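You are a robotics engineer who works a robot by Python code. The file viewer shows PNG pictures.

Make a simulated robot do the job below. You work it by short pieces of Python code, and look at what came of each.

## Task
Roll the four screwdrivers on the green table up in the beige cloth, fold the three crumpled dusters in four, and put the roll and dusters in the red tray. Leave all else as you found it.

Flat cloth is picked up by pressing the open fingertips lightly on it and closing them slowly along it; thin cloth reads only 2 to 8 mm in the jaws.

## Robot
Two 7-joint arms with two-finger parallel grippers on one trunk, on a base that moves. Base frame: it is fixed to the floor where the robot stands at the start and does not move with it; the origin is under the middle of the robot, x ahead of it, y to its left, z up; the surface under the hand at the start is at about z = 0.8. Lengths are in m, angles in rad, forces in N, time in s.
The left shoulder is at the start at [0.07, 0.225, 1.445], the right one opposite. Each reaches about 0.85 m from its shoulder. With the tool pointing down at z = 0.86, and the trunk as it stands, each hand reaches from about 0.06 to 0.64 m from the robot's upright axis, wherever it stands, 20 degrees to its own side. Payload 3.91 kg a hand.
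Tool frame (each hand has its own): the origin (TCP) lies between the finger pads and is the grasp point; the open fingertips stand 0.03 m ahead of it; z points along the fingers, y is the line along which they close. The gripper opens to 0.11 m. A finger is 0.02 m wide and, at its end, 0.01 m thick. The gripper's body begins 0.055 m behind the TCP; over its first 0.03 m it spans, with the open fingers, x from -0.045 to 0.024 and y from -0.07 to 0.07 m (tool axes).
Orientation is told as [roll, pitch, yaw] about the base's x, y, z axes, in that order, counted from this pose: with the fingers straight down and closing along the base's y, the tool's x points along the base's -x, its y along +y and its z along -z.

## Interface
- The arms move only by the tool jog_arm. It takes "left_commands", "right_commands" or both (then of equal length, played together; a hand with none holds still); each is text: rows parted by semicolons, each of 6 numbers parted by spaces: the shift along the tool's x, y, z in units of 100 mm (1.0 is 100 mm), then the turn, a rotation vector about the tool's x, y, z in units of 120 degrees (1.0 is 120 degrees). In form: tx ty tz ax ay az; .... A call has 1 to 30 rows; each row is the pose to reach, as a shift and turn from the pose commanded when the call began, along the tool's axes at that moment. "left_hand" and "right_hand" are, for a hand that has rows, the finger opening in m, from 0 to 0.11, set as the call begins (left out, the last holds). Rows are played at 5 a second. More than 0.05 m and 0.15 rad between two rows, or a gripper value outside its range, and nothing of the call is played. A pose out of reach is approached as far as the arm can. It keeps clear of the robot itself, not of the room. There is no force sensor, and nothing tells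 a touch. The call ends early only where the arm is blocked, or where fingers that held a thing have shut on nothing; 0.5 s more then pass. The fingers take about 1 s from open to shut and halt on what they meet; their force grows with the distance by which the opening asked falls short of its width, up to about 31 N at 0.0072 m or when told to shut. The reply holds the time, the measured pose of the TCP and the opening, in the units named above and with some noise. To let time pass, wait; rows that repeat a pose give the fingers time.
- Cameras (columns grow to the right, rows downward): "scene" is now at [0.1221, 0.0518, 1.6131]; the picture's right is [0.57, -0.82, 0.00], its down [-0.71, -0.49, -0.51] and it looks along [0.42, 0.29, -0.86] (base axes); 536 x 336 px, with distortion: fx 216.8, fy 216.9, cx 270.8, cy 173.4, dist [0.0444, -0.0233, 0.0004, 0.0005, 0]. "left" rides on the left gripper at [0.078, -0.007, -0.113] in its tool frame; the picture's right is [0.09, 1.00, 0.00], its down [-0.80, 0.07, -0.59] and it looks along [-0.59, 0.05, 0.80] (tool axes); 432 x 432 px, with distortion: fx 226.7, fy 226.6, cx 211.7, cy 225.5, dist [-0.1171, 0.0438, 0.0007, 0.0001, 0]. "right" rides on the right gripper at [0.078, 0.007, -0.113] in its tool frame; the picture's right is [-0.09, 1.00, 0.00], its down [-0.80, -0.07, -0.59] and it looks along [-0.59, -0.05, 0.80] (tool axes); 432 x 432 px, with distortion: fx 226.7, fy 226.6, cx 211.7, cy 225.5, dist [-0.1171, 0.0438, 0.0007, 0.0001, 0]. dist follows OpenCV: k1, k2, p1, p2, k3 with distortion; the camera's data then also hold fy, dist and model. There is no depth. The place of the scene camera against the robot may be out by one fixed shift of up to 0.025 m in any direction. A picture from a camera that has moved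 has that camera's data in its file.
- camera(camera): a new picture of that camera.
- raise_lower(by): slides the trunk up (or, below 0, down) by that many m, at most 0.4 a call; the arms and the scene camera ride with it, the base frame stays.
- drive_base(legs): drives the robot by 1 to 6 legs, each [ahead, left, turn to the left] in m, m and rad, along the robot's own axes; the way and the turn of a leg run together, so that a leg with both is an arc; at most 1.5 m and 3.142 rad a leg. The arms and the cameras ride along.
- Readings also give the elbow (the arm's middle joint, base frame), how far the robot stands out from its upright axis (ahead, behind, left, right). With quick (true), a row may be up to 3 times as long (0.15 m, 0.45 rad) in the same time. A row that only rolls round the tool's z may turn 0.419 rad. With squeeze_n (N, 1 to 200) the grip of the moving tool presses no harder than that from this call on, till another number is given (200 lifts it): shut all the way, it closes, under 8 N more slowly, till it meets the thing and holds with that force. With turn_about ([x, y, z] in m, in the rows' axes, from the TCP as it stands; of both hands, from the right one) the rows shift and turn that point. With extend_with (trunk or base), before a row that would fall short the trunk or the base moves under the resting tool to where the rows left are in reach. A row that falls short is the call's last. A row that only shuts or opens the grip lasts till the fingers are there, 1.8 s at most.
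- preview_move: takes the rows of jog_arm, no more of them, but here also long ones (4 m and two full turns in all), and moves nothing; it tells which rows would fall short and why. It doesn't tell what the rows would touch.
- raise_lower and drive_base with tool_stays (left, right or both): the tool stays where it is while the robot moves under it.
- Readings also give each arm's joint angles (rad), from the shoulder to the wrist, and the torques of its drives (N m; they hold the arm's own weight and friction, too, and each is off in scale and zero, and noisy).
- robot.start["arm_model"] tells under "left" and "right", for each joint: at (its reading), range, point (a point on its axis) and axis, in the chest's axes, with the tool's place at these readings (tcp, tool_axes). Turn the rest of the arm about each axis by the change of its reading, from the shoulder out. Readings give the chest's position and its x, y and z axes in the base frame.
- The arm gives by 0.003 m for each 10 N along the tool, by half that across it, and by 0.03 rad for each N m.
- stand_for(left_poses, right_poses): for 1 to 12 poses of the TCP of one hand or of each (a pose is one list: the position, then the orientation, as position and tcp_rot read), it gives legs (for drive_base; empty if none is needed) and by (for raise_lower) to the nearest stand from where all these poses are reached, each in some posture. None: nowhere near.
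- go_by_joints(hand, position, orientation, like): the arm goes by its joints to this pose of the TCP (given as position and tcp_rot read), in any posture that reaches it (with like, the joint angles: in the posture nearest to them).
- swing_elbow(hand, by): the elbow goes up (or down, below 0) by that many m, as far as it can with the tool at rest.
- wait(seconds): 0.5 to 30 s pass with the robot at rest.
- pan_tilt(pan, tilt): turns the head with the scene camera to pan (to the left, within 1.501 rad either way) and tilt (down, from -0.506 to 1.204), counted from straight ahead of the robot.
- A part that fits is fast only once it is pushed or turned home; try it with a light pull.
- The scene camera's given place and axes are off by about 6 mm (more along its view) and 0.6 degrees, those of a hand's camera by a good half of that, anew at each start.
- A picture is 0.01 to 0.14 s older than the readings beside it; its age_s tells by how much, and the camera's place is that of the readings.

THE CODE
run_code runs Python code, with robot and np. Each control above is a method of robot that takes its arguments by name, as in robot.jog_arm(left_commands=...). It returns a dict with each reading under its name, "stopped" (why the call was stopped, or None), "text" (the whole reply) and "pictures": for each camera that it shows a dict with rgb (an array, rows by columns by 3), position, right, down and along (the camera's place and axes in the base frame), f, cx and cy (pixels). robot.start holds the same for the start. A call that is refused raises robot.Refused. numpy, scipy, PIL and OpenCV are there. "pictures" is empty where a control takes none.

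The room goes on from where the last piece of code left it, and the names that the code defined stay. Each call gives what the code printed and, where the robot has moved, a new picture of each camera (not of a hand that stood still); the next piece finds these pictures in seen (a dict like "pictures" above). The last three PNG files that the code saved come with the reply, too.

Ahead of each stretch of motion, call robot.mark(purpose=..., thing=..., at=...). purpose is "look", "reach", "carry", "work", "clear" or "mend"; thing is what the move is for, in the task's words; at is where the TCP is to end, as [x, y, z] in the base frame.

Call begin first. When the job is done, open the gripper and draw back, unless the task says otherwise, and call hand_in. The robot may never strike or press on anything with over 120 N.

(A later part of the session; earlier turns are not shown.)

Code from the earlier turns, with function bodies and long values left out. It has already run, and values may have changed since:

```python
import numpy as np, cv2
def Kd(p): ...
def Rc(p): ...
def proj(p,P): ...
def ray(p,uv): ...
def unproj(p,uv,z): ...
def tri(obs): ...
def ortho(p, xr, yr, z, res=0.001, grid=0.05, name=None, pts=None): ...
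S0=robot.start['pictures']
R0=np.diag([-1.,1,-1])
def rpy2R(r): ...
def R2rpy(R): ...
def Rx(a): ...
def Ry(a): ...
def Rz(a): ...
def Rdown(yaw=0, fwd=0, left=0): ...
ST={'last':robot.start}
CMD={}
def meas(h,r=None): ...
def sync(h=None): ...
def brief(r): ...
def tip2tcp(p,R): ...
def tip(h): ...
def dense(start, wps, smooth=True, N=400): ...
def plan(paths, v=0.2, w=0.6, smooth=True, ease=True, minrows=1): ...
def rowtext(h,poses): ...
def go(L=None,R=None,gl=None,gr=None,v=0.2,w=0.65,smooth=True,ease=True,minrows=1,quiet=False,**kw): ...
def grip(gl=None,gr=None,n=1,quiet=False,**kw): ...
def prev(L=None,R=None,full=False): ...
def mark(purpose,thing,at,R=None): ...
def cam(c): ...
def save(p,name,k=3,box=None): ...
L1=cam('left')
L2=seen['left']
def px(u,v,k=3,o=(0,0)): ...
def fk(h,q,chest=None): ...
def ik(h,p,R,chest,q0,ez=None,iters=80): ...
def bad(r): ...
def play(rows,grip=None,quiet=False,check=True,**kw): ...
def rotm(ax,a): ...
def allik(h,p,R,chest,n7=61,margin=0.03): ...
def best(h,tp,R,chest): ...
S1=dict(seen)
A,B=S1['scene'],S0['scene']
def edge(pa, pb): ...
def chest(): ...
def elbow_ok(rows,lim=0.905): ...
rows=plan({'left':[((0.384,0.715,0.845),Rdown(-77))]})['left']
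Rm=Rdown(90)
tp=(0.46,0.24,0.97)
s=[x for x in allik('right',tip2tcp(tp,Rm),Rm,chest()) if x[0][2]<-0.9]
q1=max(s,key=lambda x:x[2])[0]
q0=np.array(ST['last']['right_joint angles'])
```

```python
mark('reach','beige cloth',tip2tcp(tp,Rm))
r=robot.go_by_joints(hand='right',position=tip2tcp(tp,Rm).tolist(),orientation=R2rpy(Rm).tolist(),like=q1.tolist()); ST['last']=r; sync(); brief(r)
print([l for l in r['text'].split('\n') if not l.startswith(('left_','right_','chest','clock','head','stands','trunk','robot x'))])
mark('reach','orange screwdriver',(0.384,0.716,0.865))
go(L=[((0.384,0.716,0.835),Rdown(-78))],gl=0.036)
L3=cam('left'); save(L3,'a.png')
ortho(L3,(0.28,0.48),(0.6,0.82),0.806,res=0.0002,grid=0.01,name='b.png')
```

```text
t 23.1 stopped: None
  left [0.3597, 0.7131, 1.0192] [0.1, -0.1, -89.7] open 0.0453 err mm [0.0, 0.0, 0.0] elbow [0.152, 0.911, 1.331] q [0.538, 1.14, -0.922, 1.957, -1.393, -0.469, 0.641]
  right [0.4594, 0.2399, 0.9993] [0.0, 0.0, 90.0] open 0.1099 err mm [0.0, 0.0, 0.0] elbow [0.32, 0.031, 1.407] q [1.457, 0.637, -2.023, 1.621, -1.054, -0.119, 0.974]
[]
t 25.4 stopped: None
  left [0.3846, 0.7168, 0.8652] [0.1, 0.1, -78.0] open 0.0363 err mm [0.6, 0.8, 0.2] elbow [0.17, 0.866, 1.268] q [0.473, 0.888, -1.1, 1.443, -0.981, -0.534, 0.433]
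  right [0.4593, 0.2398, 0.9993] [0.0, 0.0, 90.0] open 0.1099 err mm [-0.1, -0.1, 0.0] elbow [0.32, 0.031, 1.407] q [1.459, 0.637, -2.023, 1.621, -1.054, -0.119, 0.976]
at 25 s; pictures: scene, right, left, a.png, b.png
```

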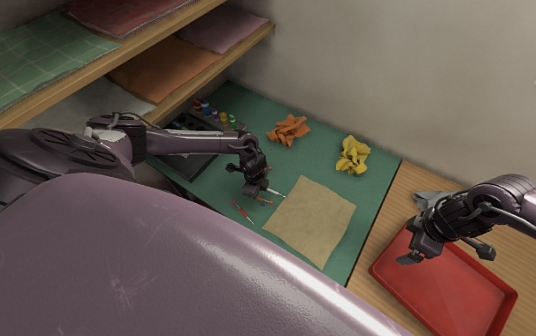

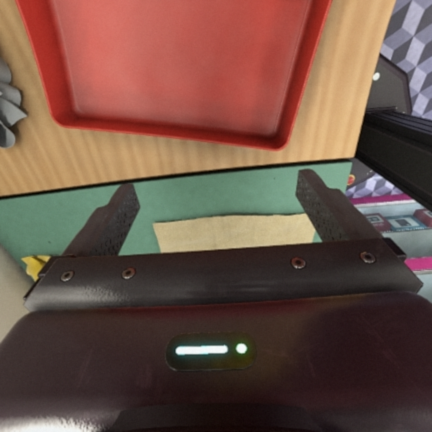

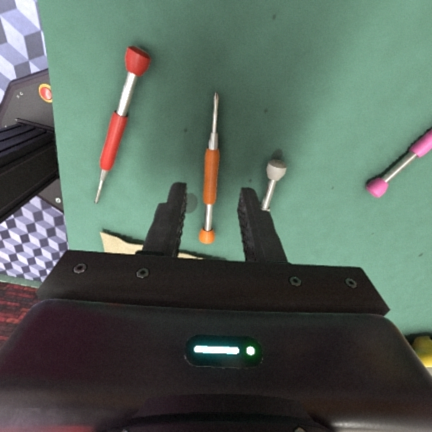

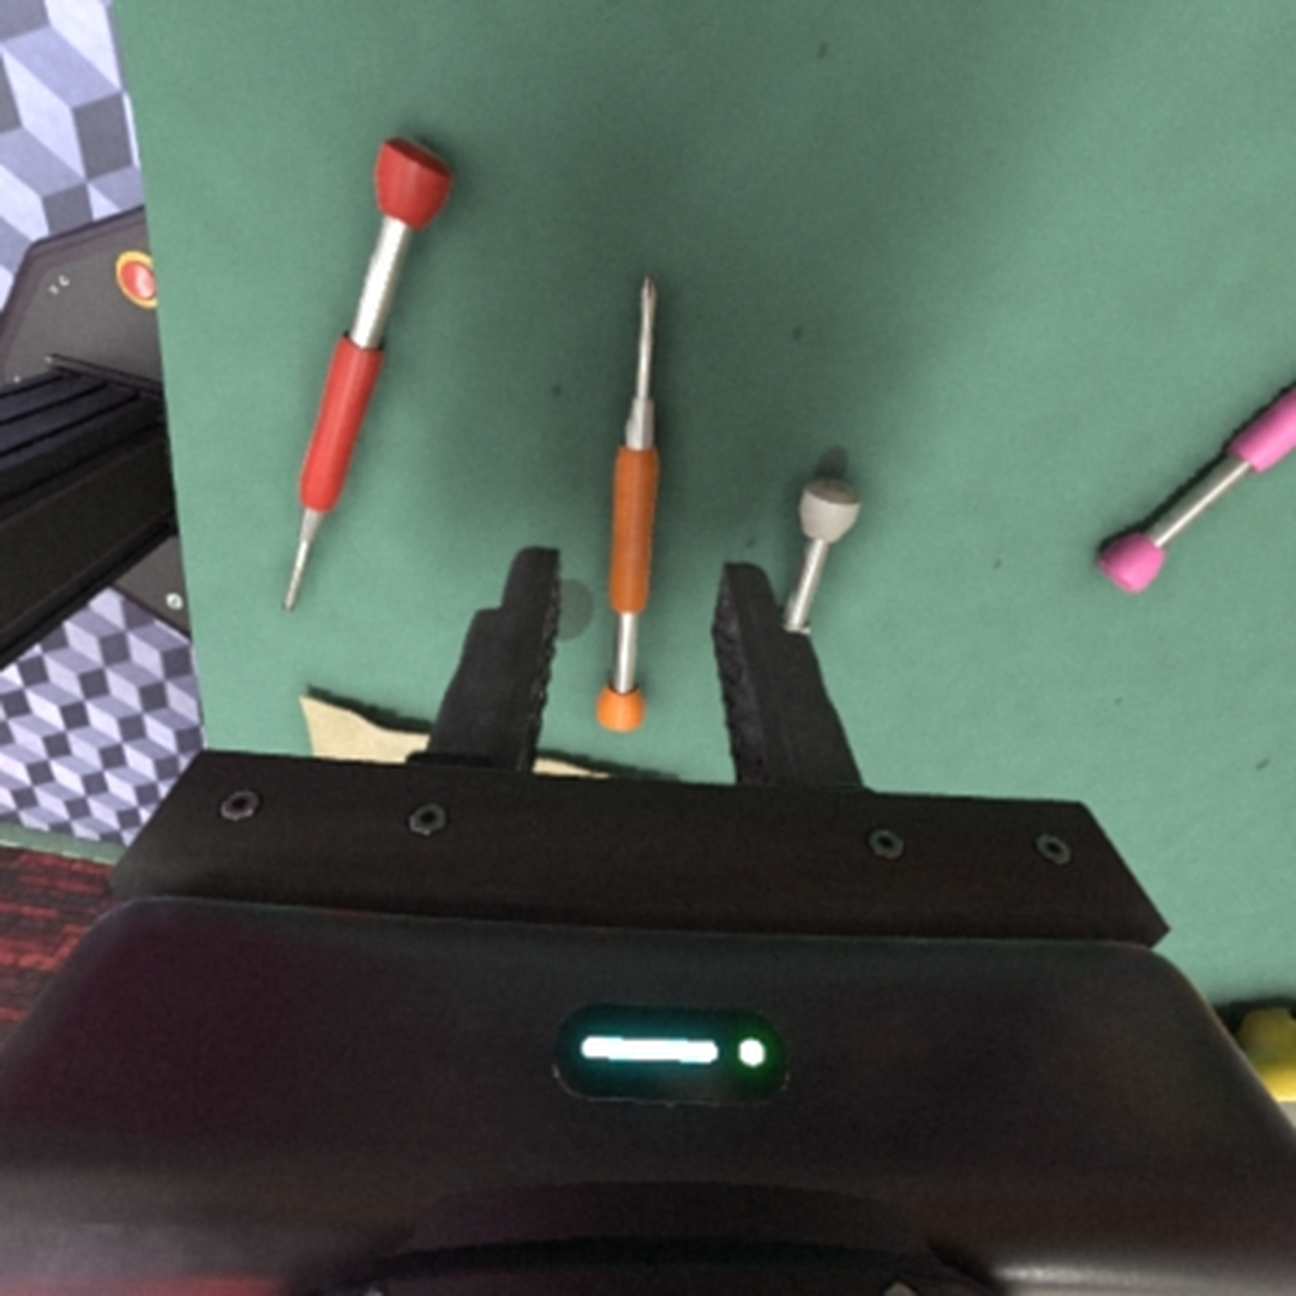

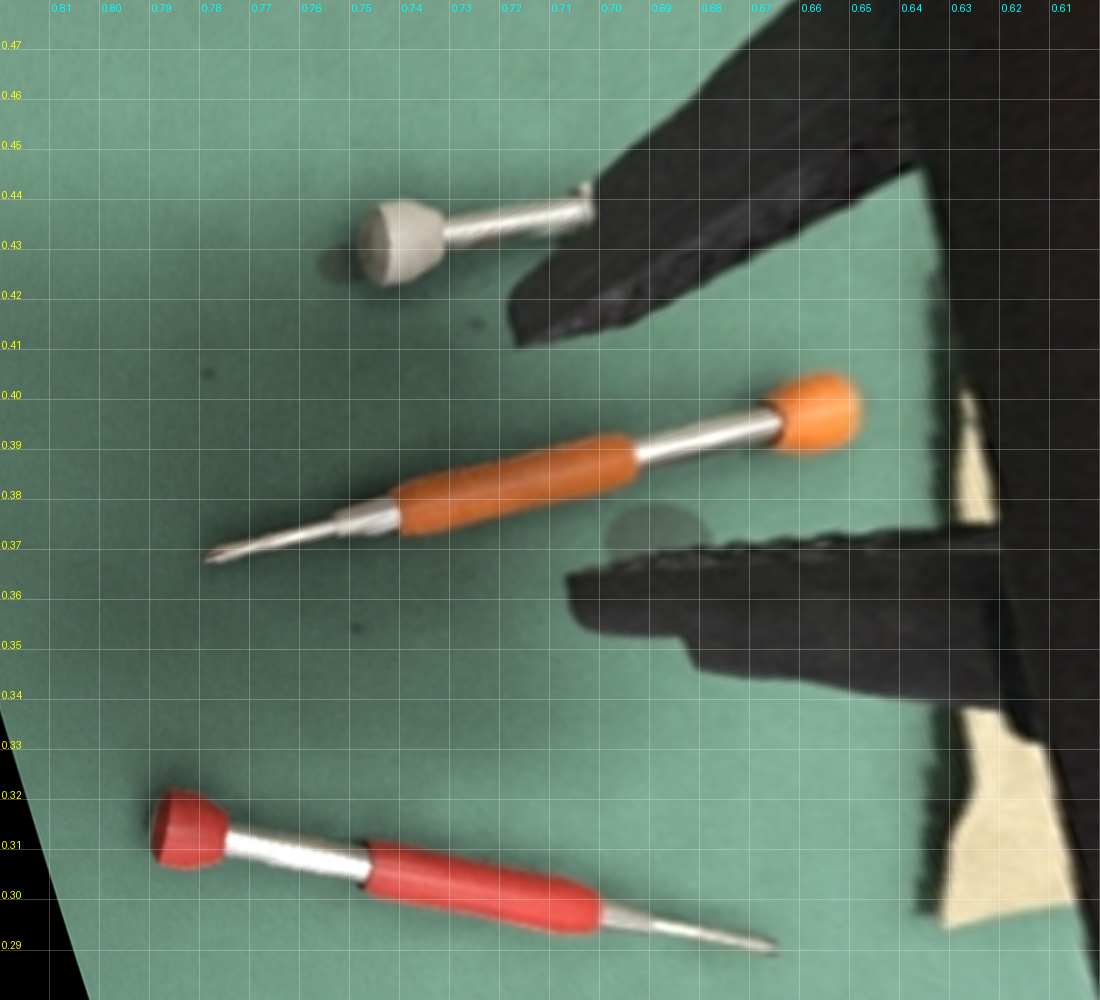

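```python
from scipy import ndimage as ndi
def speck(p,X,rad=5):
    uv=proj(p,X)[0]; u,v=int(round(uv[0])),int(round(uv[1]))
    if not(rad+3<u<432-rad-3 and rad+3<v<432-rad-3): return None
    g=p['rgb'].astype(float).mean(2); d=ndi.gaussian_filter(g,4)-ndi.gaussian_filter(g,1.0)
    w=d[v-rad:v+rad+1,u-rad:u+rad+1]; i,j=np.unravel_index(w.argmax(),w.shape)
    if min(i,j)<1 or max(i,j)>2*rad-1: return None
    ww=np.clip(w[i-1:i+2,j-1:j+2]-0.4*w.max(),0,None); c=ndi.center_of_mass(ww)
    return (u-rad+j-1+c[1],v-rad+i-1+c[0]),w.max()
for X in [(0.354,0.748,0.8),(0.405,0.778,0.8),(0.415,0.724,0.8),(0.49,0.739,0.8),(0.565,0.706,0.8)]:
    o=[(p,speck(p,X)) for p in (L1,L2,S1['left'],L3)]
    o=[(p,s[0]) for p,s in o if s and s[1]>2.5]
    if len(o)>1: print(len(o),tri(o))
print(tri([(L2,px(685,421)),(S0['left'],px(781,775)),(L3,px(571,607))]))
print('red tip',tri([(L2,px(496,459)),(S0['left'],px(775,653)),(L3,px(288,610))]))
print('corner',tri([(L2,px(509,526)),(S0['left'],px(708,658)),(L3,px(302,696))]))
pp,Rr=meas('left'); o=ST['last']['left_opening']/2
print(proj(L3,[pp+Rr@np.array([0.01,s*o,0.03]) for s in (-1,1)])*3+1,'seen (558,549) (724,563)')
```

```text
4 (array([0.35368999, 0.74715999, 0.79960335]), [np.float64(0.0002), np.float64(0.0001), np.float64(0.0003), np.float64(0.0005)])
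4 (array([0.40566795, 0.77821829, 0.80385629]), [np.float64(0.0002), np.float64(0.0002), np.float64(0.0003), np.float64(0.0002)])
3 (array([0.41689545, 0.72218563, 0.79900648]), [np.float64(0.0004), np.float64(0.0001), np.float64(0.0005)])
4 (array([0.48988623, 0.73923699, 0.80147332]), [np.float64(0.0006), np.float64(0.0004), np.float64(0.0007), np.float64(0.0001)])
4 (array([0.56580045, 0.70641504, 0.80015246]), [np.float64(0.0005), np.float64(0.0003), np.float64(0.0003), np.float64(0.0003)])
(array([0.37259274, 0.68590045, 0.79959233]), [np.float64(0.0008), np.float64(0.0005), np.float64(0.0007)])
red tip (array([0.2892752 , 0.66353561, 0.80415911]), [np.float64(0.0005), np.float64(0.001), np.float64(0.0008)])
corner (array([0.29450759, 0.63178695, 0.8054591 ]), [np.float64(0.0005), np.float64(0.0013), np.float64(0.0008)])
[[562.25785454 544.37874573]
 [718.51972038 556.84755978]] seen (558,549) (724,563)
at 25 s; pictures: none, as the robot has not moved
```

```python
mark('reach','orange screwdriver',(0.383,0.7155,0.8315))
go(L=[((0.383,0.7155,0.8015),Rdown(-77))],v=0.1)
r=grip(gl=0.0,squeeze_n=15)
assert 0.006<r['left_opening']<0.016
mark('carry','orange screwdriver',(0.495,0.505,0.838))
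go(L=[((0.39,0.705,0.84),Rdown(-78)),((0.45,0.59,0.86),Rdown(-85)),((0.493,0.51,0.835),Rdown(-90)),((0.495,0.505,0.808),Rdown(-90))])
p=cam('left'); save(p,'a.png')
```

```text
t 26.3 stopped: None
  left [0.3835, 0.7167, 0.8316] [-0.1, 0.1, -77.1] open 0.0363 err mm [0.5, 1.2, 0.1] elbow [0.174, 0.852, 1.253] q [0.457, 0.824, -1.124, 1.319, -0.899, -0.513, 0.363]
  right [0.4595, 0.2398, 0.9993] [0.0, 0.0, 90.0] open 0.1099 err mm [0.1, -0.1, 0.0] elbow [0.32, 0.031, 1.407] q [1.459, 0.637, -2.023, 1.621, -1.054, -0.119, 0.976]
t 28.1 stopped: None
  left [0.383, 0.7162, 0.8318] [-0.1, 0.1, -77.1] open 0.0092 err mm [0.0, 0.7, 0.3] elbow [0.173, 0.852, 1.253] q [0.457, 0.822, -1.124, 1.321, -0.899, -0.517, 0.365]
  right [0.4593, 0.2398, 0.9993] [0.0, 0.0, 90.0] open 0.1099 err mm [-0.1, -0.1, 0.0] elbow [0.32, 0.031, 1.407] q [1.459, 0.637, -2.023, 1.621, -1.054, -0.119, 0.976]
t 30.5 stopped: None
  left [0.4956, 0.5057, 0.838] [0.0, 0.1, -90.3] open 0.0092 err mm [0.6, 0.7, -0.0] elbow [0.283, 0.668, 1.234] q [0.77, 0.141, -1.218, 0.691, -0.981, -0.604, 0.208]
  right [0.4595, 0.2388, 0.9994] [0.0, 0.0, 90.0] open 0.1099 err mm [0.1, -1.1, 0.1] elbow [0.319, 0.03, 1.407] q [1.459, 0.641, -2.023, 1.625, -1.054, -0.12, 0.976]
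at 31 s; pictures: scene, left, a.png
```

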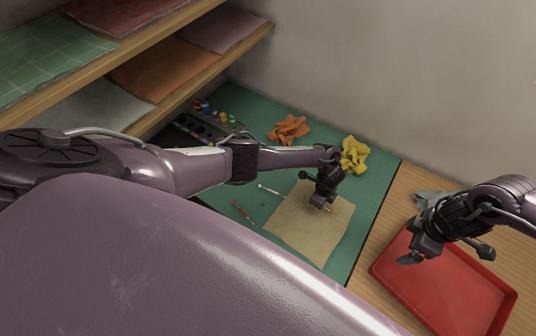

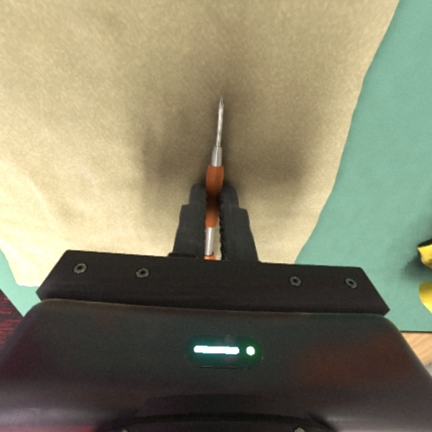

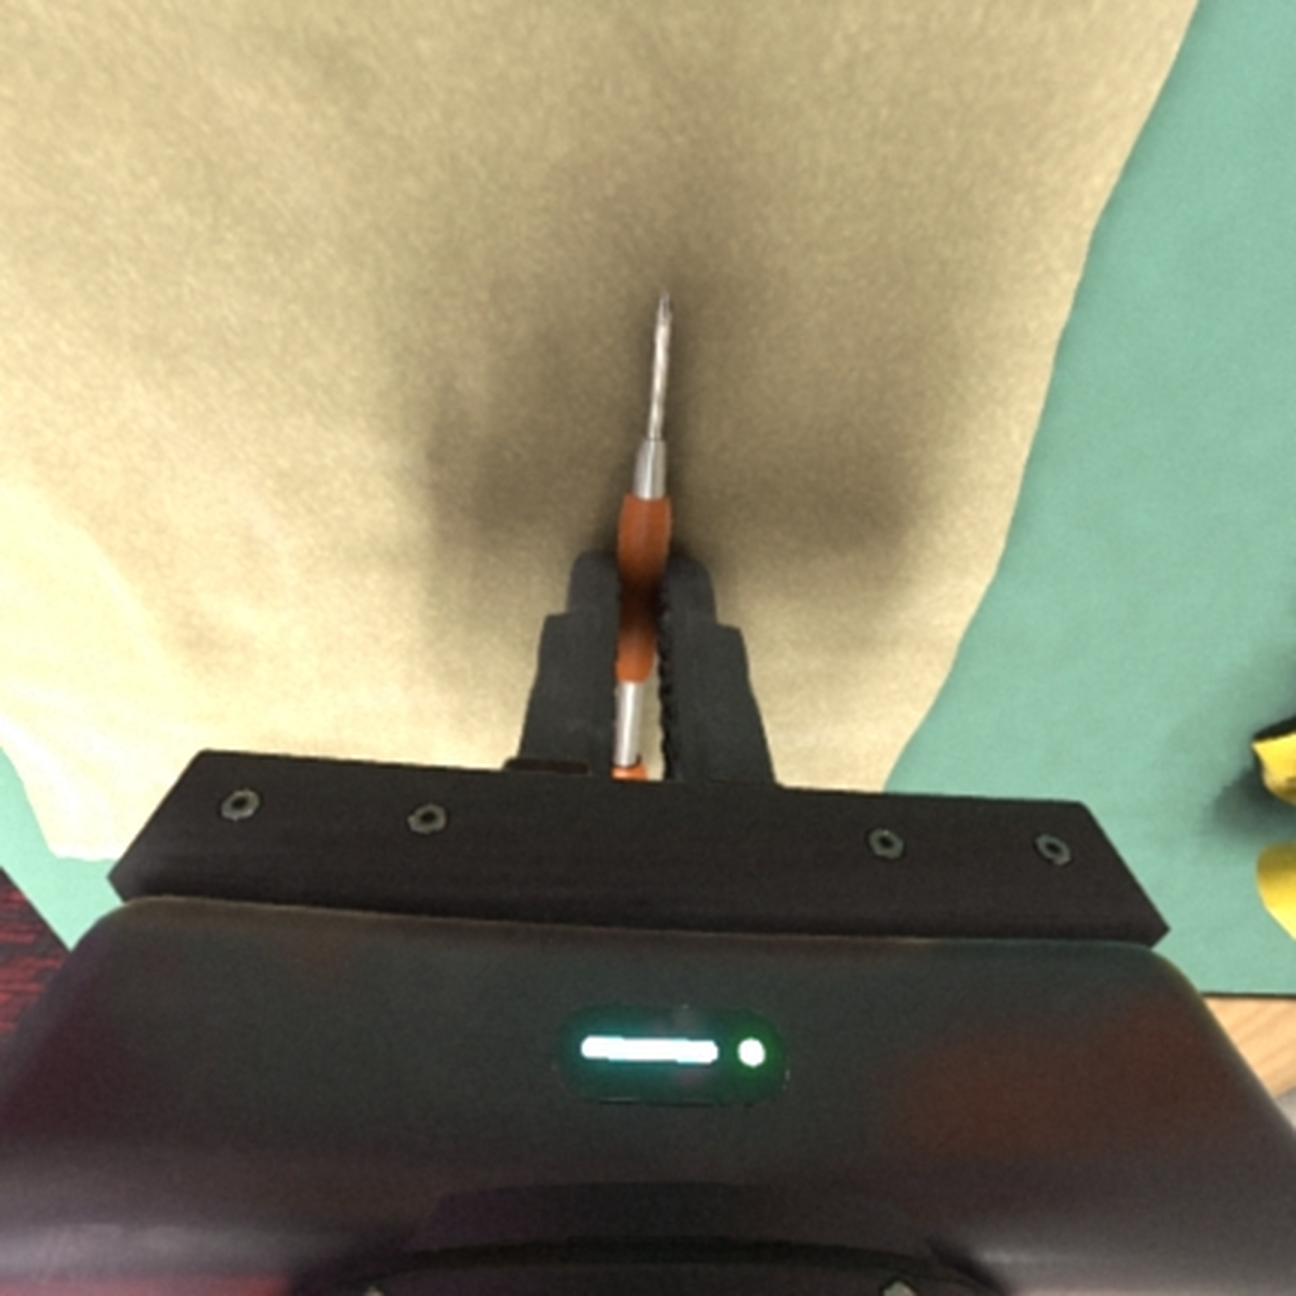

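```python
mark('clear','orange screwdriver',CMD['left'][0])
grip(gl=0.032,quiet=True)
mark('reach','white screwdriver',(0.4415,0.681,0.8315))
go(L=[((0.493,0.512,0.84),Rdown(-90)),((0.465,0.60,0.86),Rdown(-85)),((0.4425,0.677,0.835),Rdown(-80.5)),((0.4415,0.6805,0.8015),Rdown(-80.5))],quiet=True)
p=cam('left'); save(p,'a.png',2)
r=grip(gl=0.0,quiet=True); print(r['left_opening'])
assert 0.006<r['left_opening']<0.016
mark('carry','white screwdriver',(0.480,0.503,0.847))
go(L=[((0.444,0.675,0.835),Rdown(-81)),((0.462,0.59,0.855),Rdown(-86)),((0.479,0.51,0.838),Rdown(-90)),((0.480,0.503,0.8175),Rdown(-90))])
p=cam('left'); save(p,'b.png'); ortho(p,(0.40,0.60),(0.40,0.62),0.811,res=0.00025,grid=0.01,name='c.png')
```

```text
0.0092
t 38.4 stopped: None
  left [0.4794, 0.5033, 0.8472] [0.1, 0.1, -90.1] open 0.0092 err mm [-0.6, 0.3, -0.3] elbow [0.273, 0.687, 1.226] q [0.726, 0.204, -1.185, 0.843, -1.021, -0.672, 0.271]
  right [0.4593, 0.2389, 0.9994] [0.0, 0.0, 90.0] open 0.1099 err mm [-0.1, -1.0, 0.1] elbow [0.319, 0.03, 1.407] q [1.459, 0.641, -2.023, 1.627, -1.054, -0.12, 0.976]
at 38 s; pictures: scene, left, a.png, b.png, c.png
```

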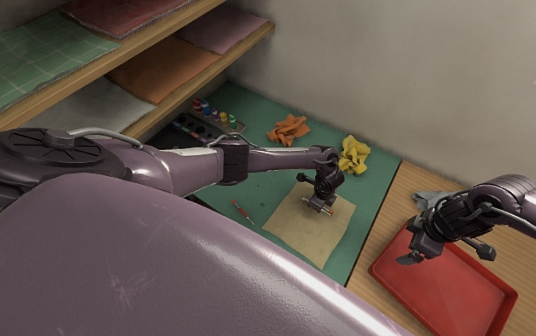

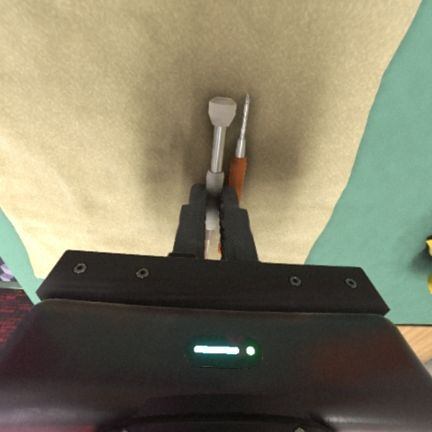

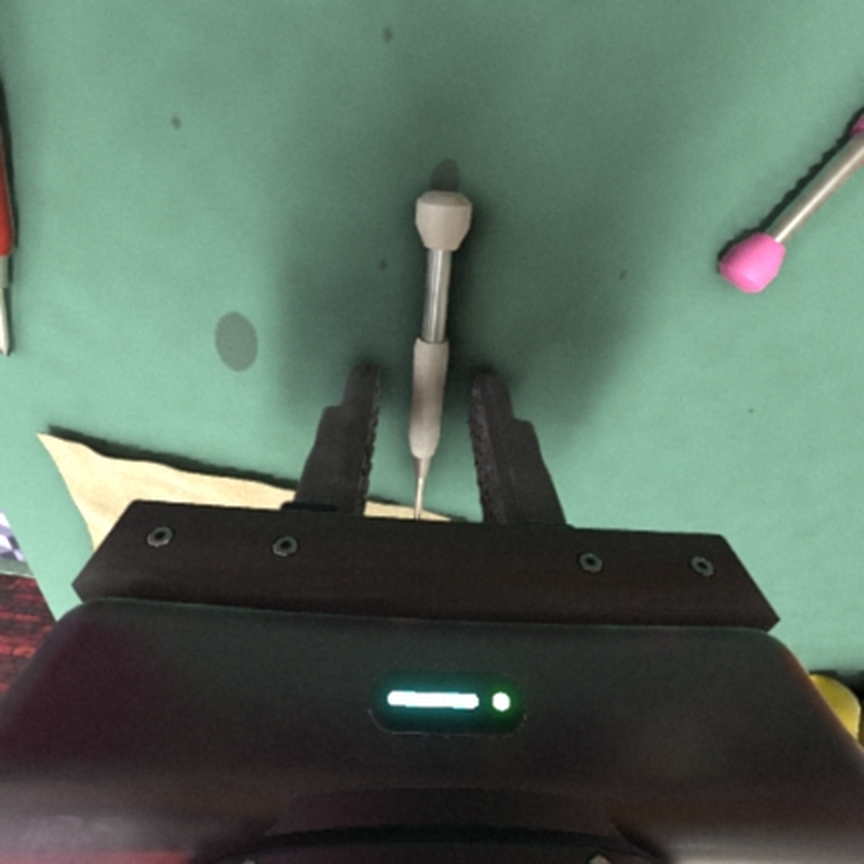

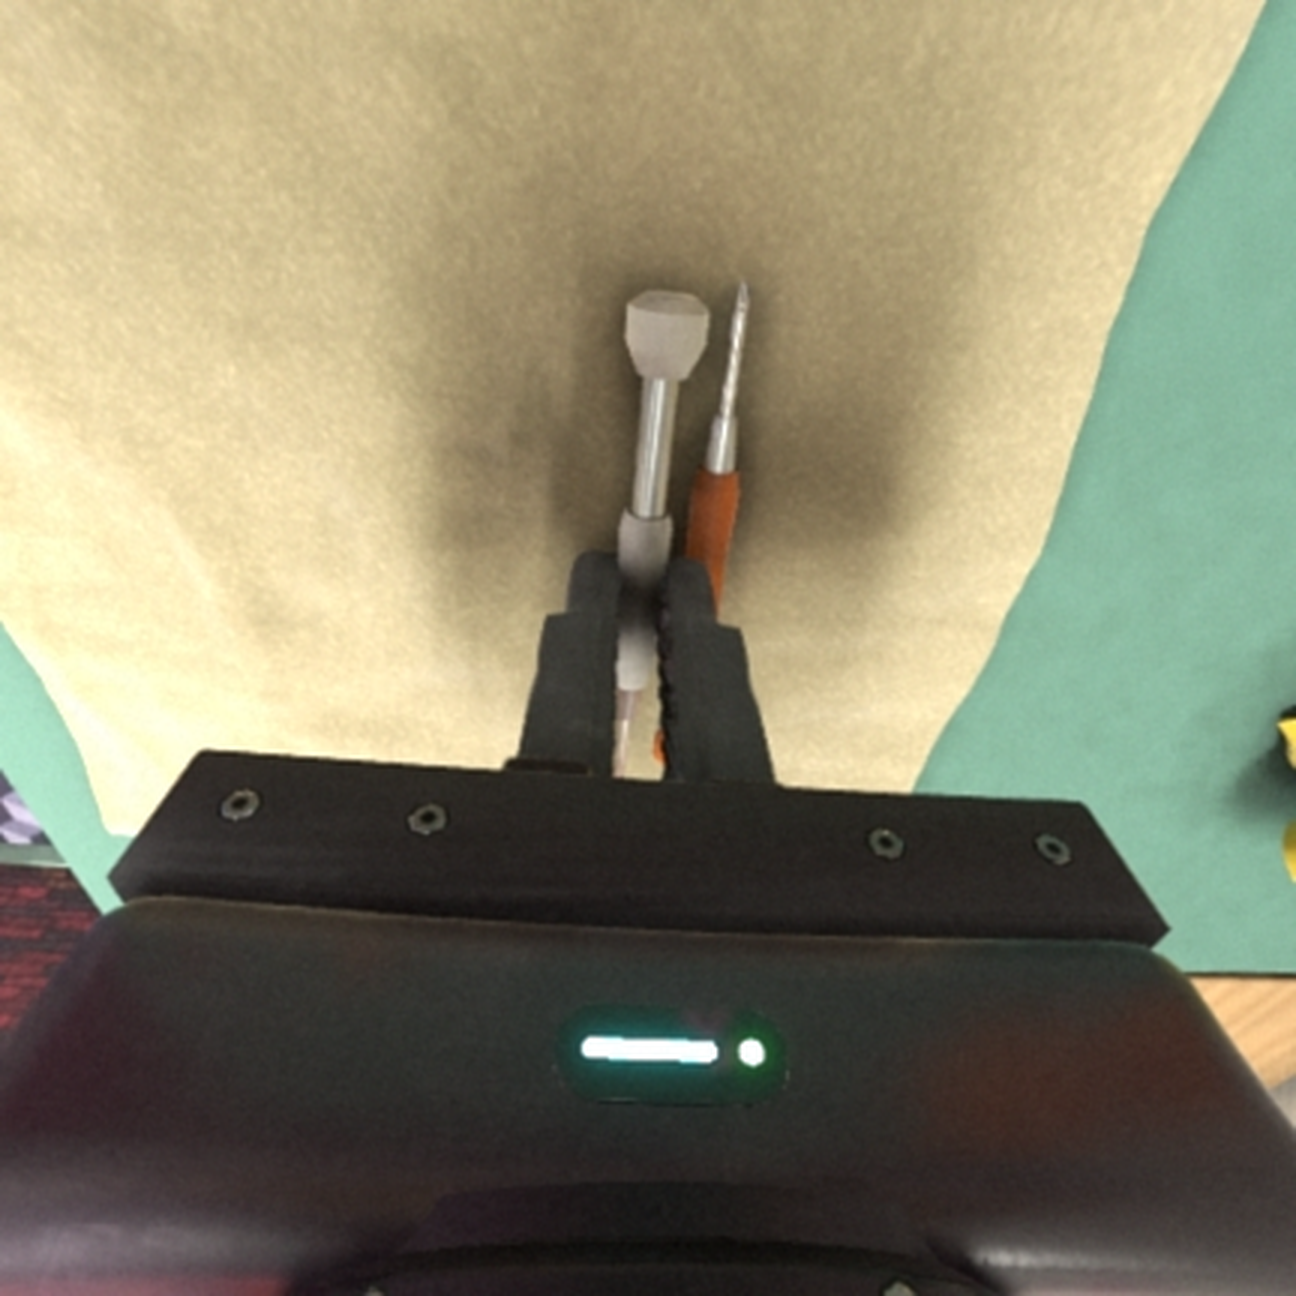

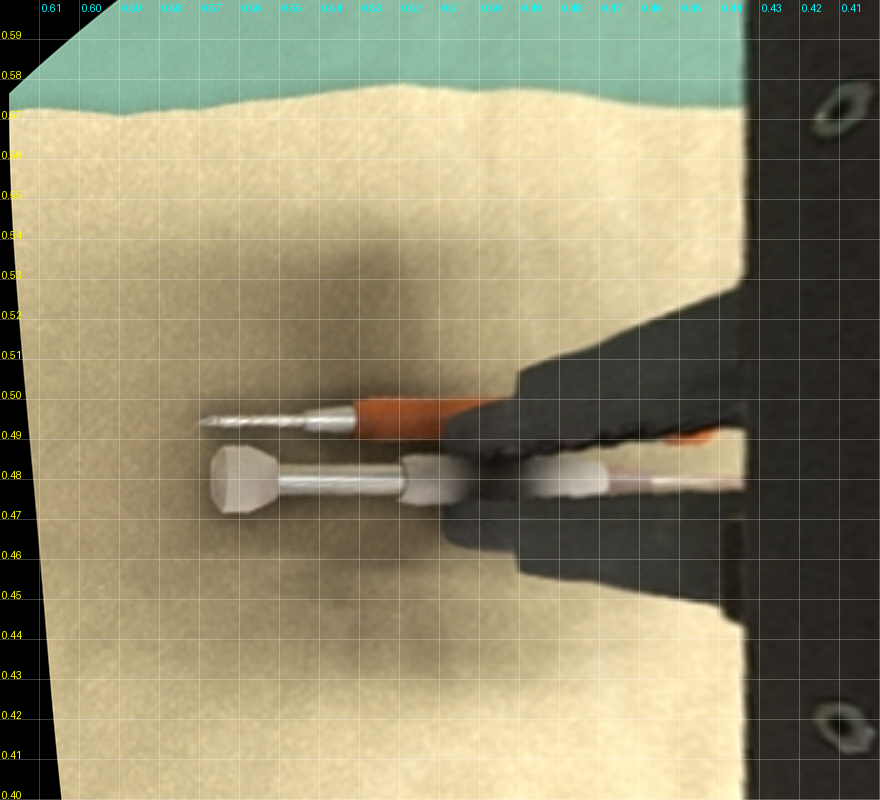

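```python
def fetch(name,xy,yaw,xp,yp):
    mark('reach',name,(xy[0],xy[1],0.8315))
    a=tip('left'); m=(a[:2]+np.array(xy))/2; u=(np.array(xy)-a[:2]); u/=np.linalg.norm(u)
    go(L=[(np.r_[a[:2]+0.008*u,0.845],Rdown(-90)),(np.r_[m,0.865],Rdown((yaw-90)/2)),(np.r_[xy-0.004*u,0.835],Rdown(yaw)),(np.r_[xy,0.8015],Rdown(yaw))],quiet=True)
    print(ST['last']['left_elbow'])
    p=cam('left'); save(p,'a.png',2)
    r=grip(gl=0.0,quiet=True); print(r['left_opening'])
    assert 0.006<r['left_opening']<0.016
    mark('carry',name,(xp,yp,0.847))
    go(L=[(np.r_[xy-0.006*u,0.835],Rdown(yaw)),(np.r_[m,0.86],Rdown((yaw-90)/2)),(np.r_[np.array([xp,yp])+0.007*u,0.838],Rdown(-90)),((xp,yp,0.817),Rdown(-90))])
    p=cam('left'); ortho(p,(0.40,0.60),(0.40,0.62),0.811,res=0.00025,grid=0.01,name='c.png')
mark('clear','white screwdriver',CMD['left'][0])
grip(gl=0.032,quiet=True)
p=cam('left'); ortho(p,(0.40,0.60),(0.40,0.62),0.811,res=0.00025,grid=0.01,name='b.png')
fetch('pink screwdriver',np.array([0.5405,0.810]),-105,0.466,0.505)
```

```text
[0.289, 0.738, 1.261]
0.009
t 47.5 stopped: None
  left [0.4656, 0.5069, 0.8464] [-0.1, 0.1, -90.0] open 0.009 err mm [-0.4, 1.9, -0.6] elbow [0.193, 0.674, 1.171] q [0.368, 0.133, -0.574, 1.009, -0.791, -1.14, -0.318]
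  right [0.4596, 0.2388, 0.9992] [0.0, 0.0, 90.1] open 0.1099 err mm [0.2, -1.1, -0.1] elbow [0.319, 0.03, 1.407] q [1.459, 0.639, -2.023, 1.623, -1.054, -0.12, 0.976]
at 47 s; pictures: scene, left, b.png, a.png, c.png
```

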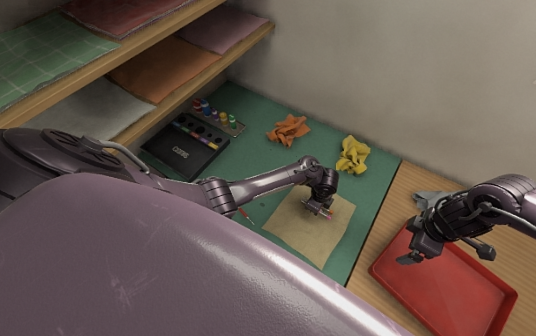

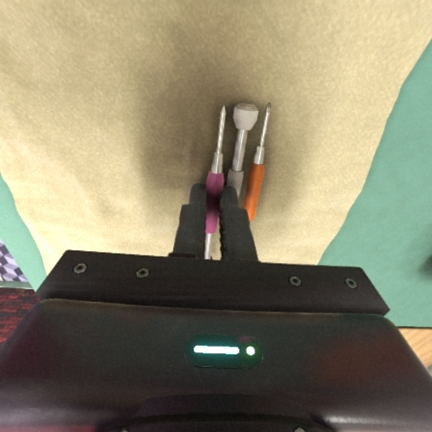

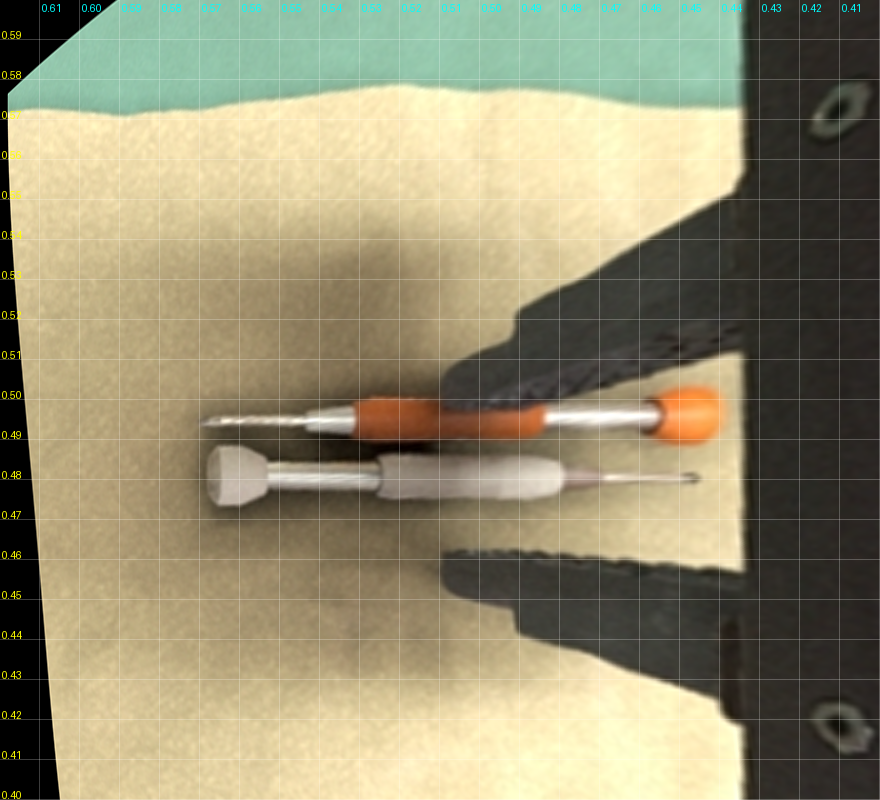

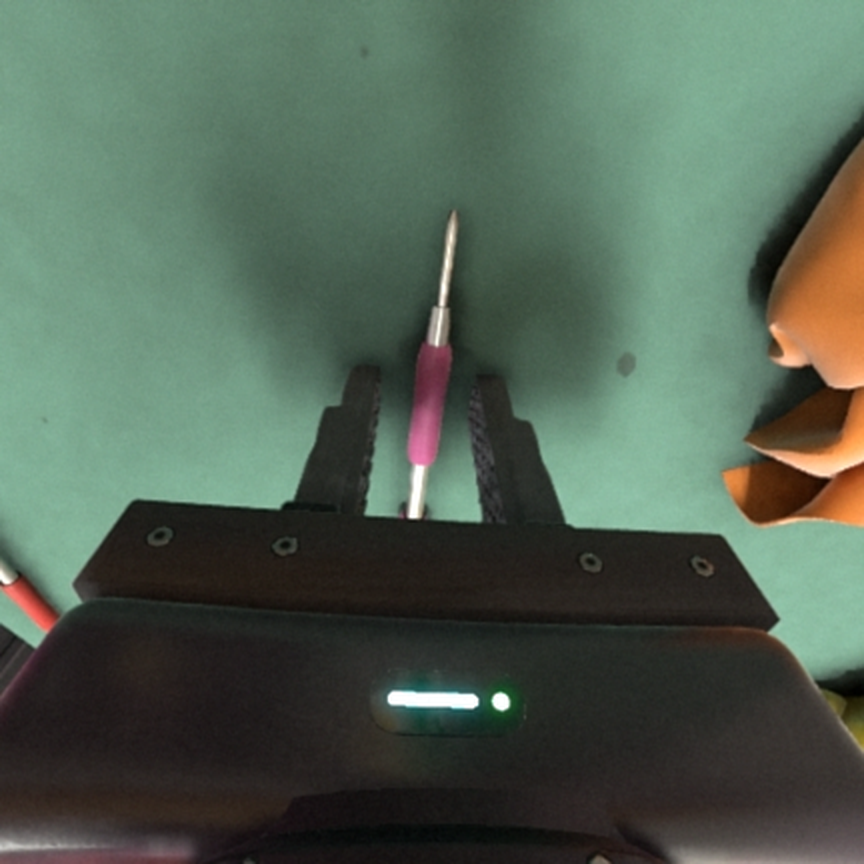

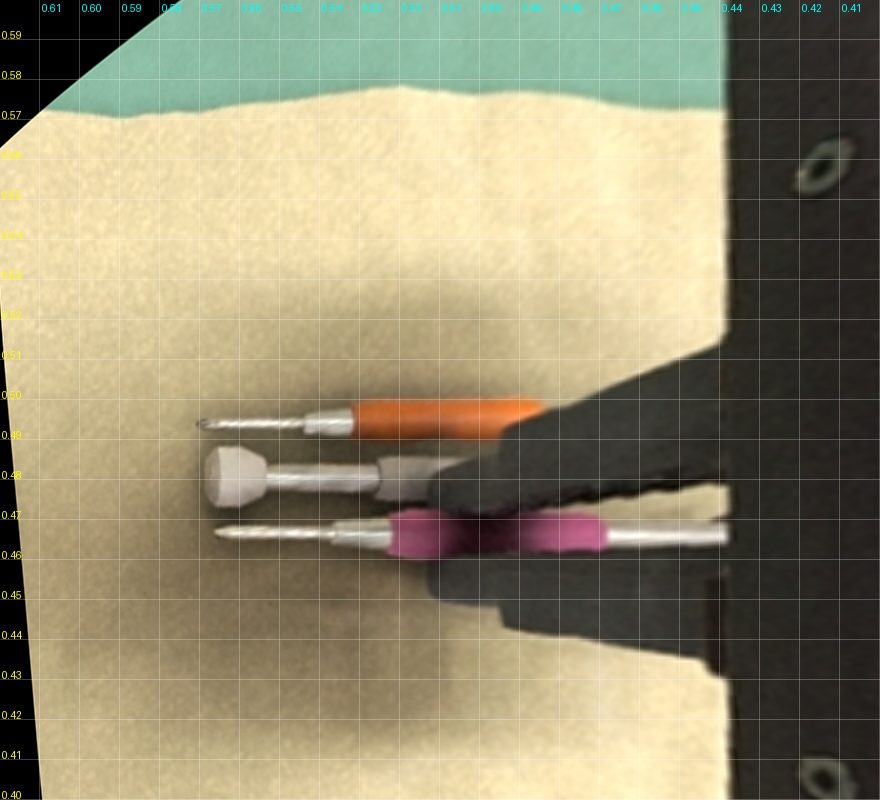

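```python
mark('clear','pink screwdriver',CMD['left'][0])
grip(gl=0.032,quiet=True)
fetch('red screwdriver',np.array([0.3015,0.7225]),-101,0.4525,0.503)
```

```text
[0.022, 0.812, 1.198]
0.009
t 55.4 stopped: None
  left [0.4528, 0.5035, 0.8467] [-0.2, 0.0, -90.2] open 0.009 err mm [0.3, 0.5, -0.3] elbow [0.181, 0.675, 1.167] q [0.323, 0.136, -0.565, 1.065, -0.78, -1.164, -0.325]
  right [0.4591, 0.2387, 0.9995] [0.0, 0.0, 90.1] open 0.1099 err mm [-0.3, -1.2, 0.2] elbow [0.319, 0.03, 1.407] q [1.459, 0.639, -2.023, 1.623, -1.054, -0.12, 0.976]
at 55 s; pictures: scene, left, a.png, c.png
```

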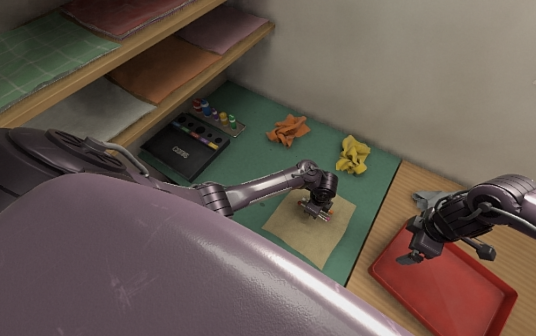

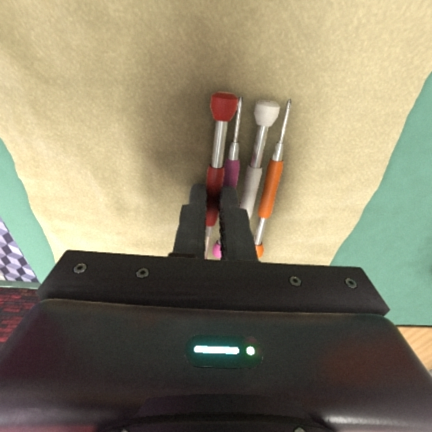

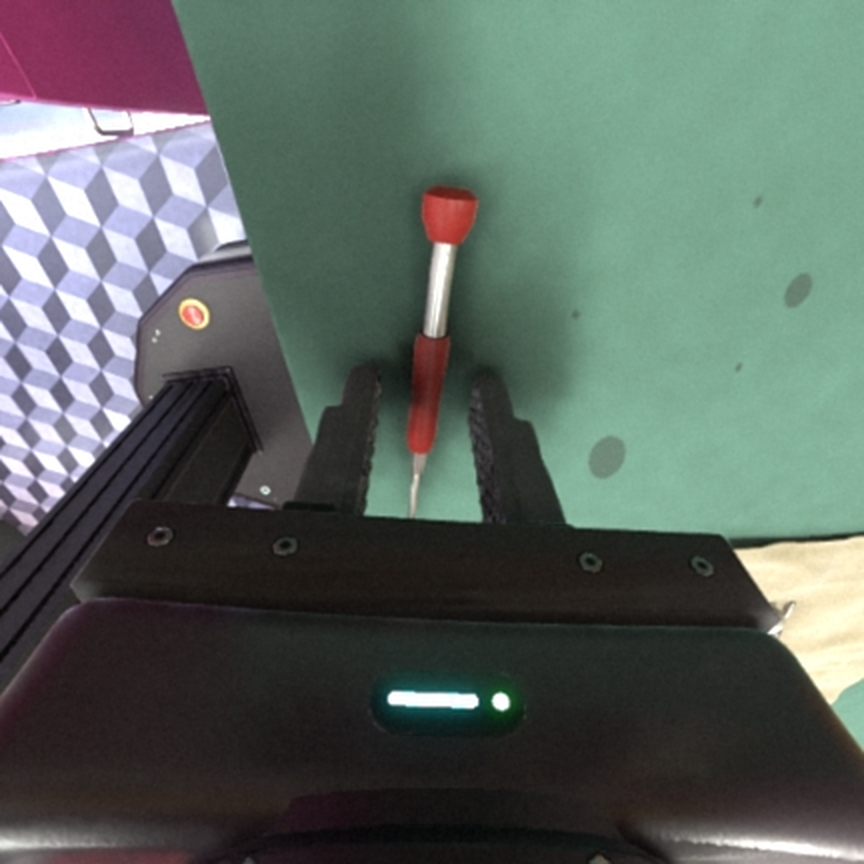

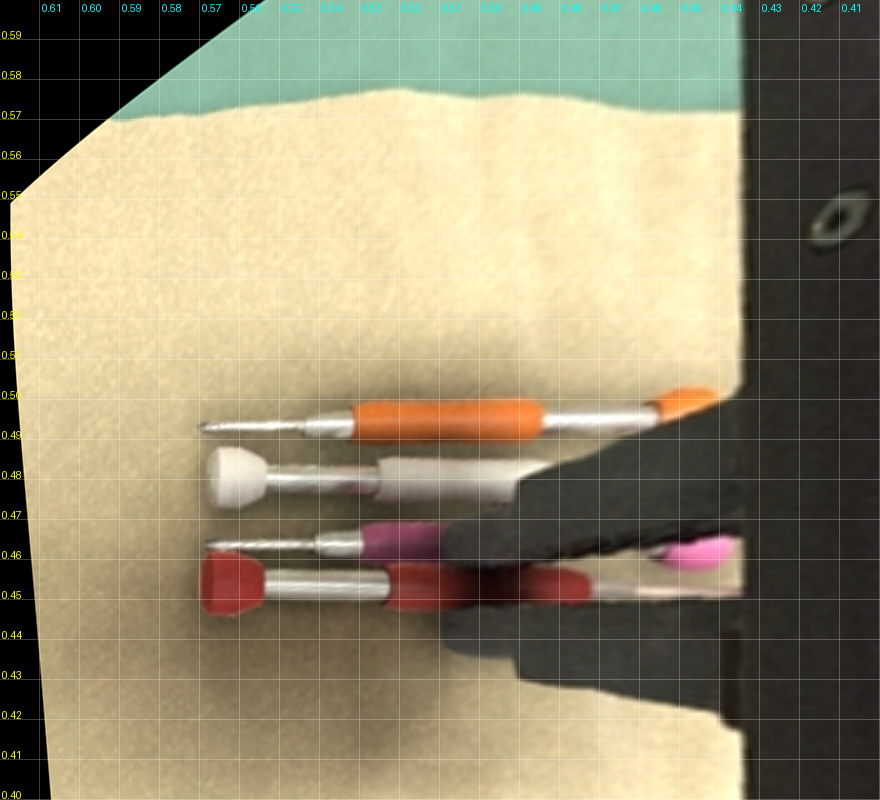

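```python
mark('clear','red screwdriver',CMD['left'][0])
grip(gl=0.032,quiet=True)
p=cam('left'); ortho(p,(0.40,0.60),(0.40,0.62),0.811,res=0.00025,grid=0.01,name='c.png')
def Rh(h,fwd=0,lean=0):
    # closing along x, camera outward; lean: wrist outward; then pitched about y
    s=1 if h=='left' else -1
    return Ry(-fwd)@Rx(-s*lean)@Rz(-90*s)@R0
c0=chest()
for cz in (1.40,1.36,1.32):
    c=np.array([c0[0],c0[1],cz]); print('chest',cz)
    for h,y,ln in (('left',0.504,0),('left',0.56,10),('right',0.448,10)):
        print(' ',h,y,'edge',best(h,(0.575,y,0.805),Rh(h,0,ln),c),best(h,(0.575,y,0.805),Rh(h,15,ln),c))
        for x in (0.47,0.42,0.34):
            print('     ',x,[best(h,(x,y,0.815),Rh(h,f,ln),c) for f in (58,25,0,-20,-30,-40)])
```

```text
chest 1.4
  left 0.504 edge m0.35 z1.20 m0.62 z1.21
      0.47 ['m0.69 z1.11', 'm0.94 z1.19', 'm0.51 z1.27', 'm0.32 z1.19', 'm0.22 z1.19', '   --   ']
      0.42 ['m0.67 z1.11', 'm0.90 z1.19', 'm0.53 z1.28', 'm0.38 z1.28', 'm0.28 z1.17', 'm0.21 z1.18']
      0.34 ['m0.60 z1.13', 'm0.75 z1.13', 'm0.60 z1.11', 'm0.39 z1.27', 'm0.28 z1.28', 'm0.19 z1.25']
  left 0.56 edge m0.46 z1.18 m0.82 z1.25
      0.47 ['m0.92 z1.13', 'm0.96 z1.14', 'm0.60 z1.28', 'm0.39 z1.16', 'm0.35 z1.18', '   --   ']
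      0.42 ['m0.88 z1.14', 'm0.82 z1.19', 'm0.66 z1.28', 'm0.45 z1.28', 'm0.31 z1.26', 'm0.25 z1.18']
      0.34 ['m0.69 z1.16', 'm0.66 z1.18', 'm0.72 z1.26', 'm0.51 z1.28', 'm0.39 z1.28', 'm0.31 z1.26']
  right 0.448 edge    --    m0.37 z1.19
      0.47 ['m0.60 z1.13', 'm0.71 z1.16', 'm0.48 z1.23', 'm0.15 z1.21', '   --   ', '   --   ']
      0.42 ['m0.59 z1.10', 'm0.78 z1.16', 'm0.55 z1.23', 'm0.26 z1.27', 'm0.13 z1.19', '   --   ']
      0.34 ['m0.55 z1.11', 'm0.84 z1.14', 'm0.58 z1.22', 'm0.45 z1.27', 'm0.33 z1.25', 'm0.12 z1.17']
chest 1.36
  left 0.504 edge m0.42 z1.18 m0.63 z1.14
      0.47 ['m0.71 z1.07', 'm0.90 z1.12', 'm0.50 z1.27', 'm0.27 z1.13', 'm0.26 z1.16', '   --   ']
      0.42 ['m0.65 z1.08', 'm0.77 z1.20', 'm0.41 z1.25', 'm0.32 z1.28', 'm0.20 z1.24', 'm0.13 z1.14']
      0.34 ['m0.61 z1.10', 'm0.61 z1.08', 'm0.47 z1.06', 'm0.38 z1.28', 'm0.34 z1.26', 'm0.26 z1.25']
  left 0.56 edge m0.57 z1.25 m0.72 z1.22
      0.47 ['m0.90 z1.11', 'm0.83 z1.13', 'm0.57 z1.25', 'm0.43 z1.27', 'm0.23 z1.14', 'm0.23 z1.16']
      0.42 ['m0.82 z1.12', 'm0.69 z1.10', 'm0.55 z1.24', 'm0.40 z1.28', 'm0.36 z1.26', 'm0.13 z1.16']
      0.34 ['m0.68 z1.14', 'm0.52 z1.11', 'm0.55 z1.26', 'm0.41 z1.25', 'm0.40 z1.26', 'm0.26 z1.26']
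  right 0.448 edge m0.19 z1.17 m0.46 z1.18
      0.47 ['m0.65 z1.07', 'm0.76 z1.14', 'm0.50 z1.25', 'm0.16 z1.15', 'm0.07 z1.17', '   --   ']
      0.42 ['m0.59 z1.06', 'm0.82 z1.13', 'm0.52 z1.26', 'm0.36 z1.25', 'm0.15 z1.17', 'm0.07 z1.16']
      0.34 ['m0.57 z1.08', 'm0.74 z1.08', 'm0.52 z1.21', 'm0.46 z1.24', 'm0.40 z1.25', 'm0.24 z1.23']
chest 1.32
  left 0.504 edge m0.40 z1.10 m0.59 z1.08
      0.47 ['m0.69 z1.03', 'm0.79 z1.07', 'm0.38 z1.24', 'm0.30 z1.25', 'm0.11 z1.12', 'm0.13 z1.14']
      0.42 ['m0.62 z1.04', 'm0.67 z1.13', 'm0.43 z1.25', 'm0.33 z1.26', 'm0.25 z1.25', '   --   ']
      0.34 ['m0.56 z1.07', 'm0.51 z1.04', 'm0.41 z1.24', 'm0.32 z1.24', 'm0.29 z1.27', 'm0.23 z1.25']
  left 0.56 edge m0.49 z1.25 m0.70 z1.22
      0.47 ['m0.76 z1.10', 'm0.72 z1.11', 'm0.54 z1.26', 'm0.33 z1.25', 'm0.22 z1.23', 'm0.09 z1.14']
      0.42 ['m0.67 z1.09', 'm0.57 z1.08', 'm0.57 z1.25', 'm0.41 z1.26', 'm0.28 z1.26', 'm0.11 z1.22']
      0.34 ['m0.58 z1.11', 'm0.39 z1.10', 'm0.52 z1.22', 'm0.45 z1.26', 'm0.31 z1.27', 'm0.33 z1.25']
  right 0.448 edge m0.25 z1.15 m0.52 z1.15
      0.47 ['m0.64 z1.03', 'm0.77 z1.09', 'm0.51 z1.25', 'm0.26 z1.24', 'm0.12 z1.15', '   --   ']
      0.42 ['m0.59 z1.02', 'm0.80 z1.08', 'm0.50 z1.23', 'm0.40 z1.25', 'm0.24 z1.23', '   --   ']
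      0.34 ['m0.56 z1.04', 'm0.65 z1.15', 'm0.48 z1.21', 'm0.51 z1.24', 'm0.38 z1.25', 'm0.33 z1.23']
at 57 s; pictures: scene, left, c.png
```

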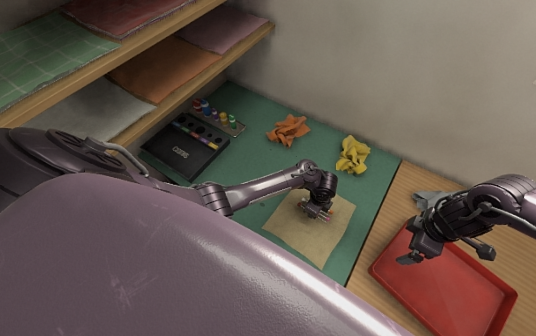

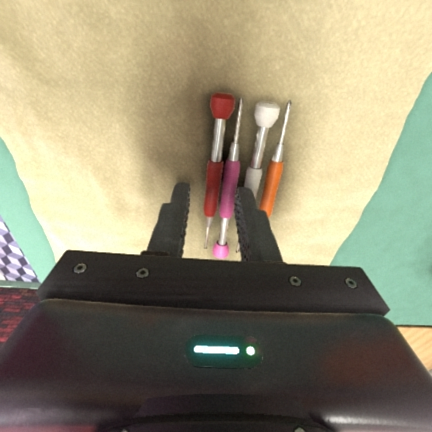

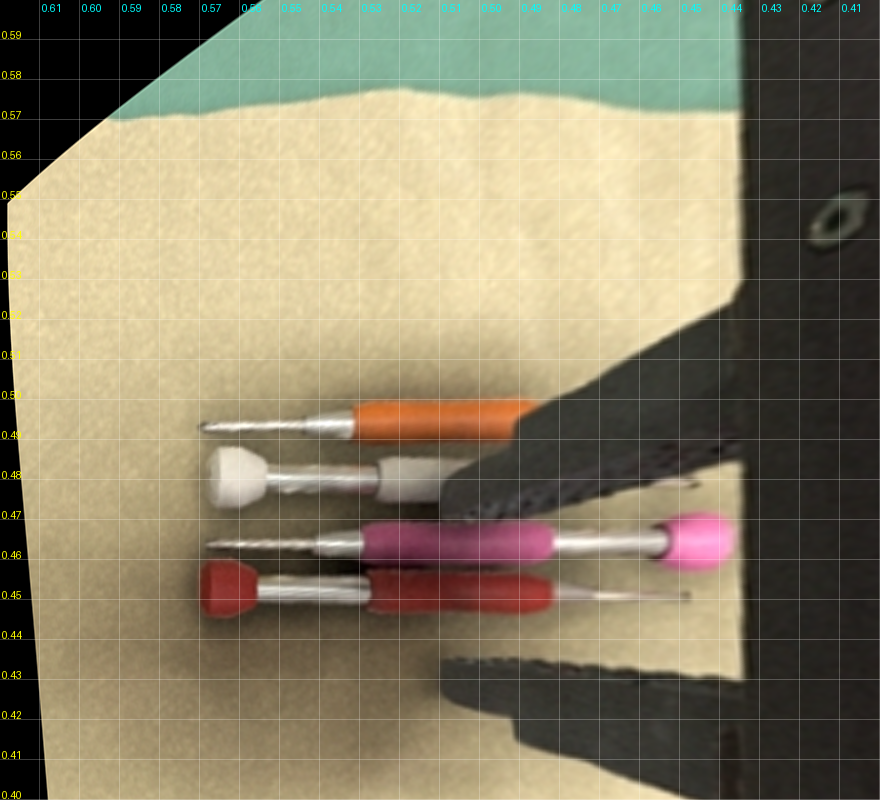

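```python
mark('reach','far edge of the beige cloth',(0.568,0.579,0.87))
go(L=[((0.456,0.506,0.85),Rh('left')),((0.565,0.579,0.935),Rh('left'))],R=[((0.47,0.265,0.968),Rh('right')),((0.565,0.429,0.935),Rh('right'))],gl=0.034,gr=0.034)
r=robot.raise_lower(by=-0.10); ST['last']=r; sync(); brief(r)
PL=cam('left');PR=cam('right')
ortho(PL,(0.42,0.64),(0.45,0.68),0.805,res=0.00025,grid=0.01,name='a.png')
ortho(PR,(0.42,0.64),(0.33,0.56),0.805,res=0.00025,grid=0.01,name='b.png')
```

```text
t 59.7 stopped: None
  left [0.5648, 0.5817, 0.9648] [-0.3, 0.0, -90.2] open 0.035 err mm [-0.2, 2.7, -0.2] elbow [0.248, 0.662, 1.203] q [0.567, 0.065, -0.112, 0.955, -1.114, -1.445, -0.405]
  right [0.5658, 0.4294, 0.9652] [0.0, 0.0, 90.0] open 0.034 err mm [0.8, 0.4, 0.2] elbow [0.343, 0.28, 1.352] q [1.276, -0.229, -2.07, 0.49, -1.101, 0.218, 0.846]
t 61.5 stopped: None
  left [0.5645, 0.5804, 0.8649] [-0.2, 0.0, -90.2] open 0.035 err mm [0.0, 0.0, 0.0] elbow [0.246, 0.66, 1.101] q [0.559, 0.056, -0.101, 0.965, -1.089, -1.457, -0.433]
  right [0.5654, 0.4292, 0.8664] [0.0, 0.0, 90.0] open 0.034 err mm [0.0, 0.0, 0.0] elbow [0.345, 0.278, 1.255] q [1.293, -0.225, -2.105, 0.52, -1.084, 0.246, 0.881]
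at 62 s; pictures: scene, right, left, a.png, b.png
```

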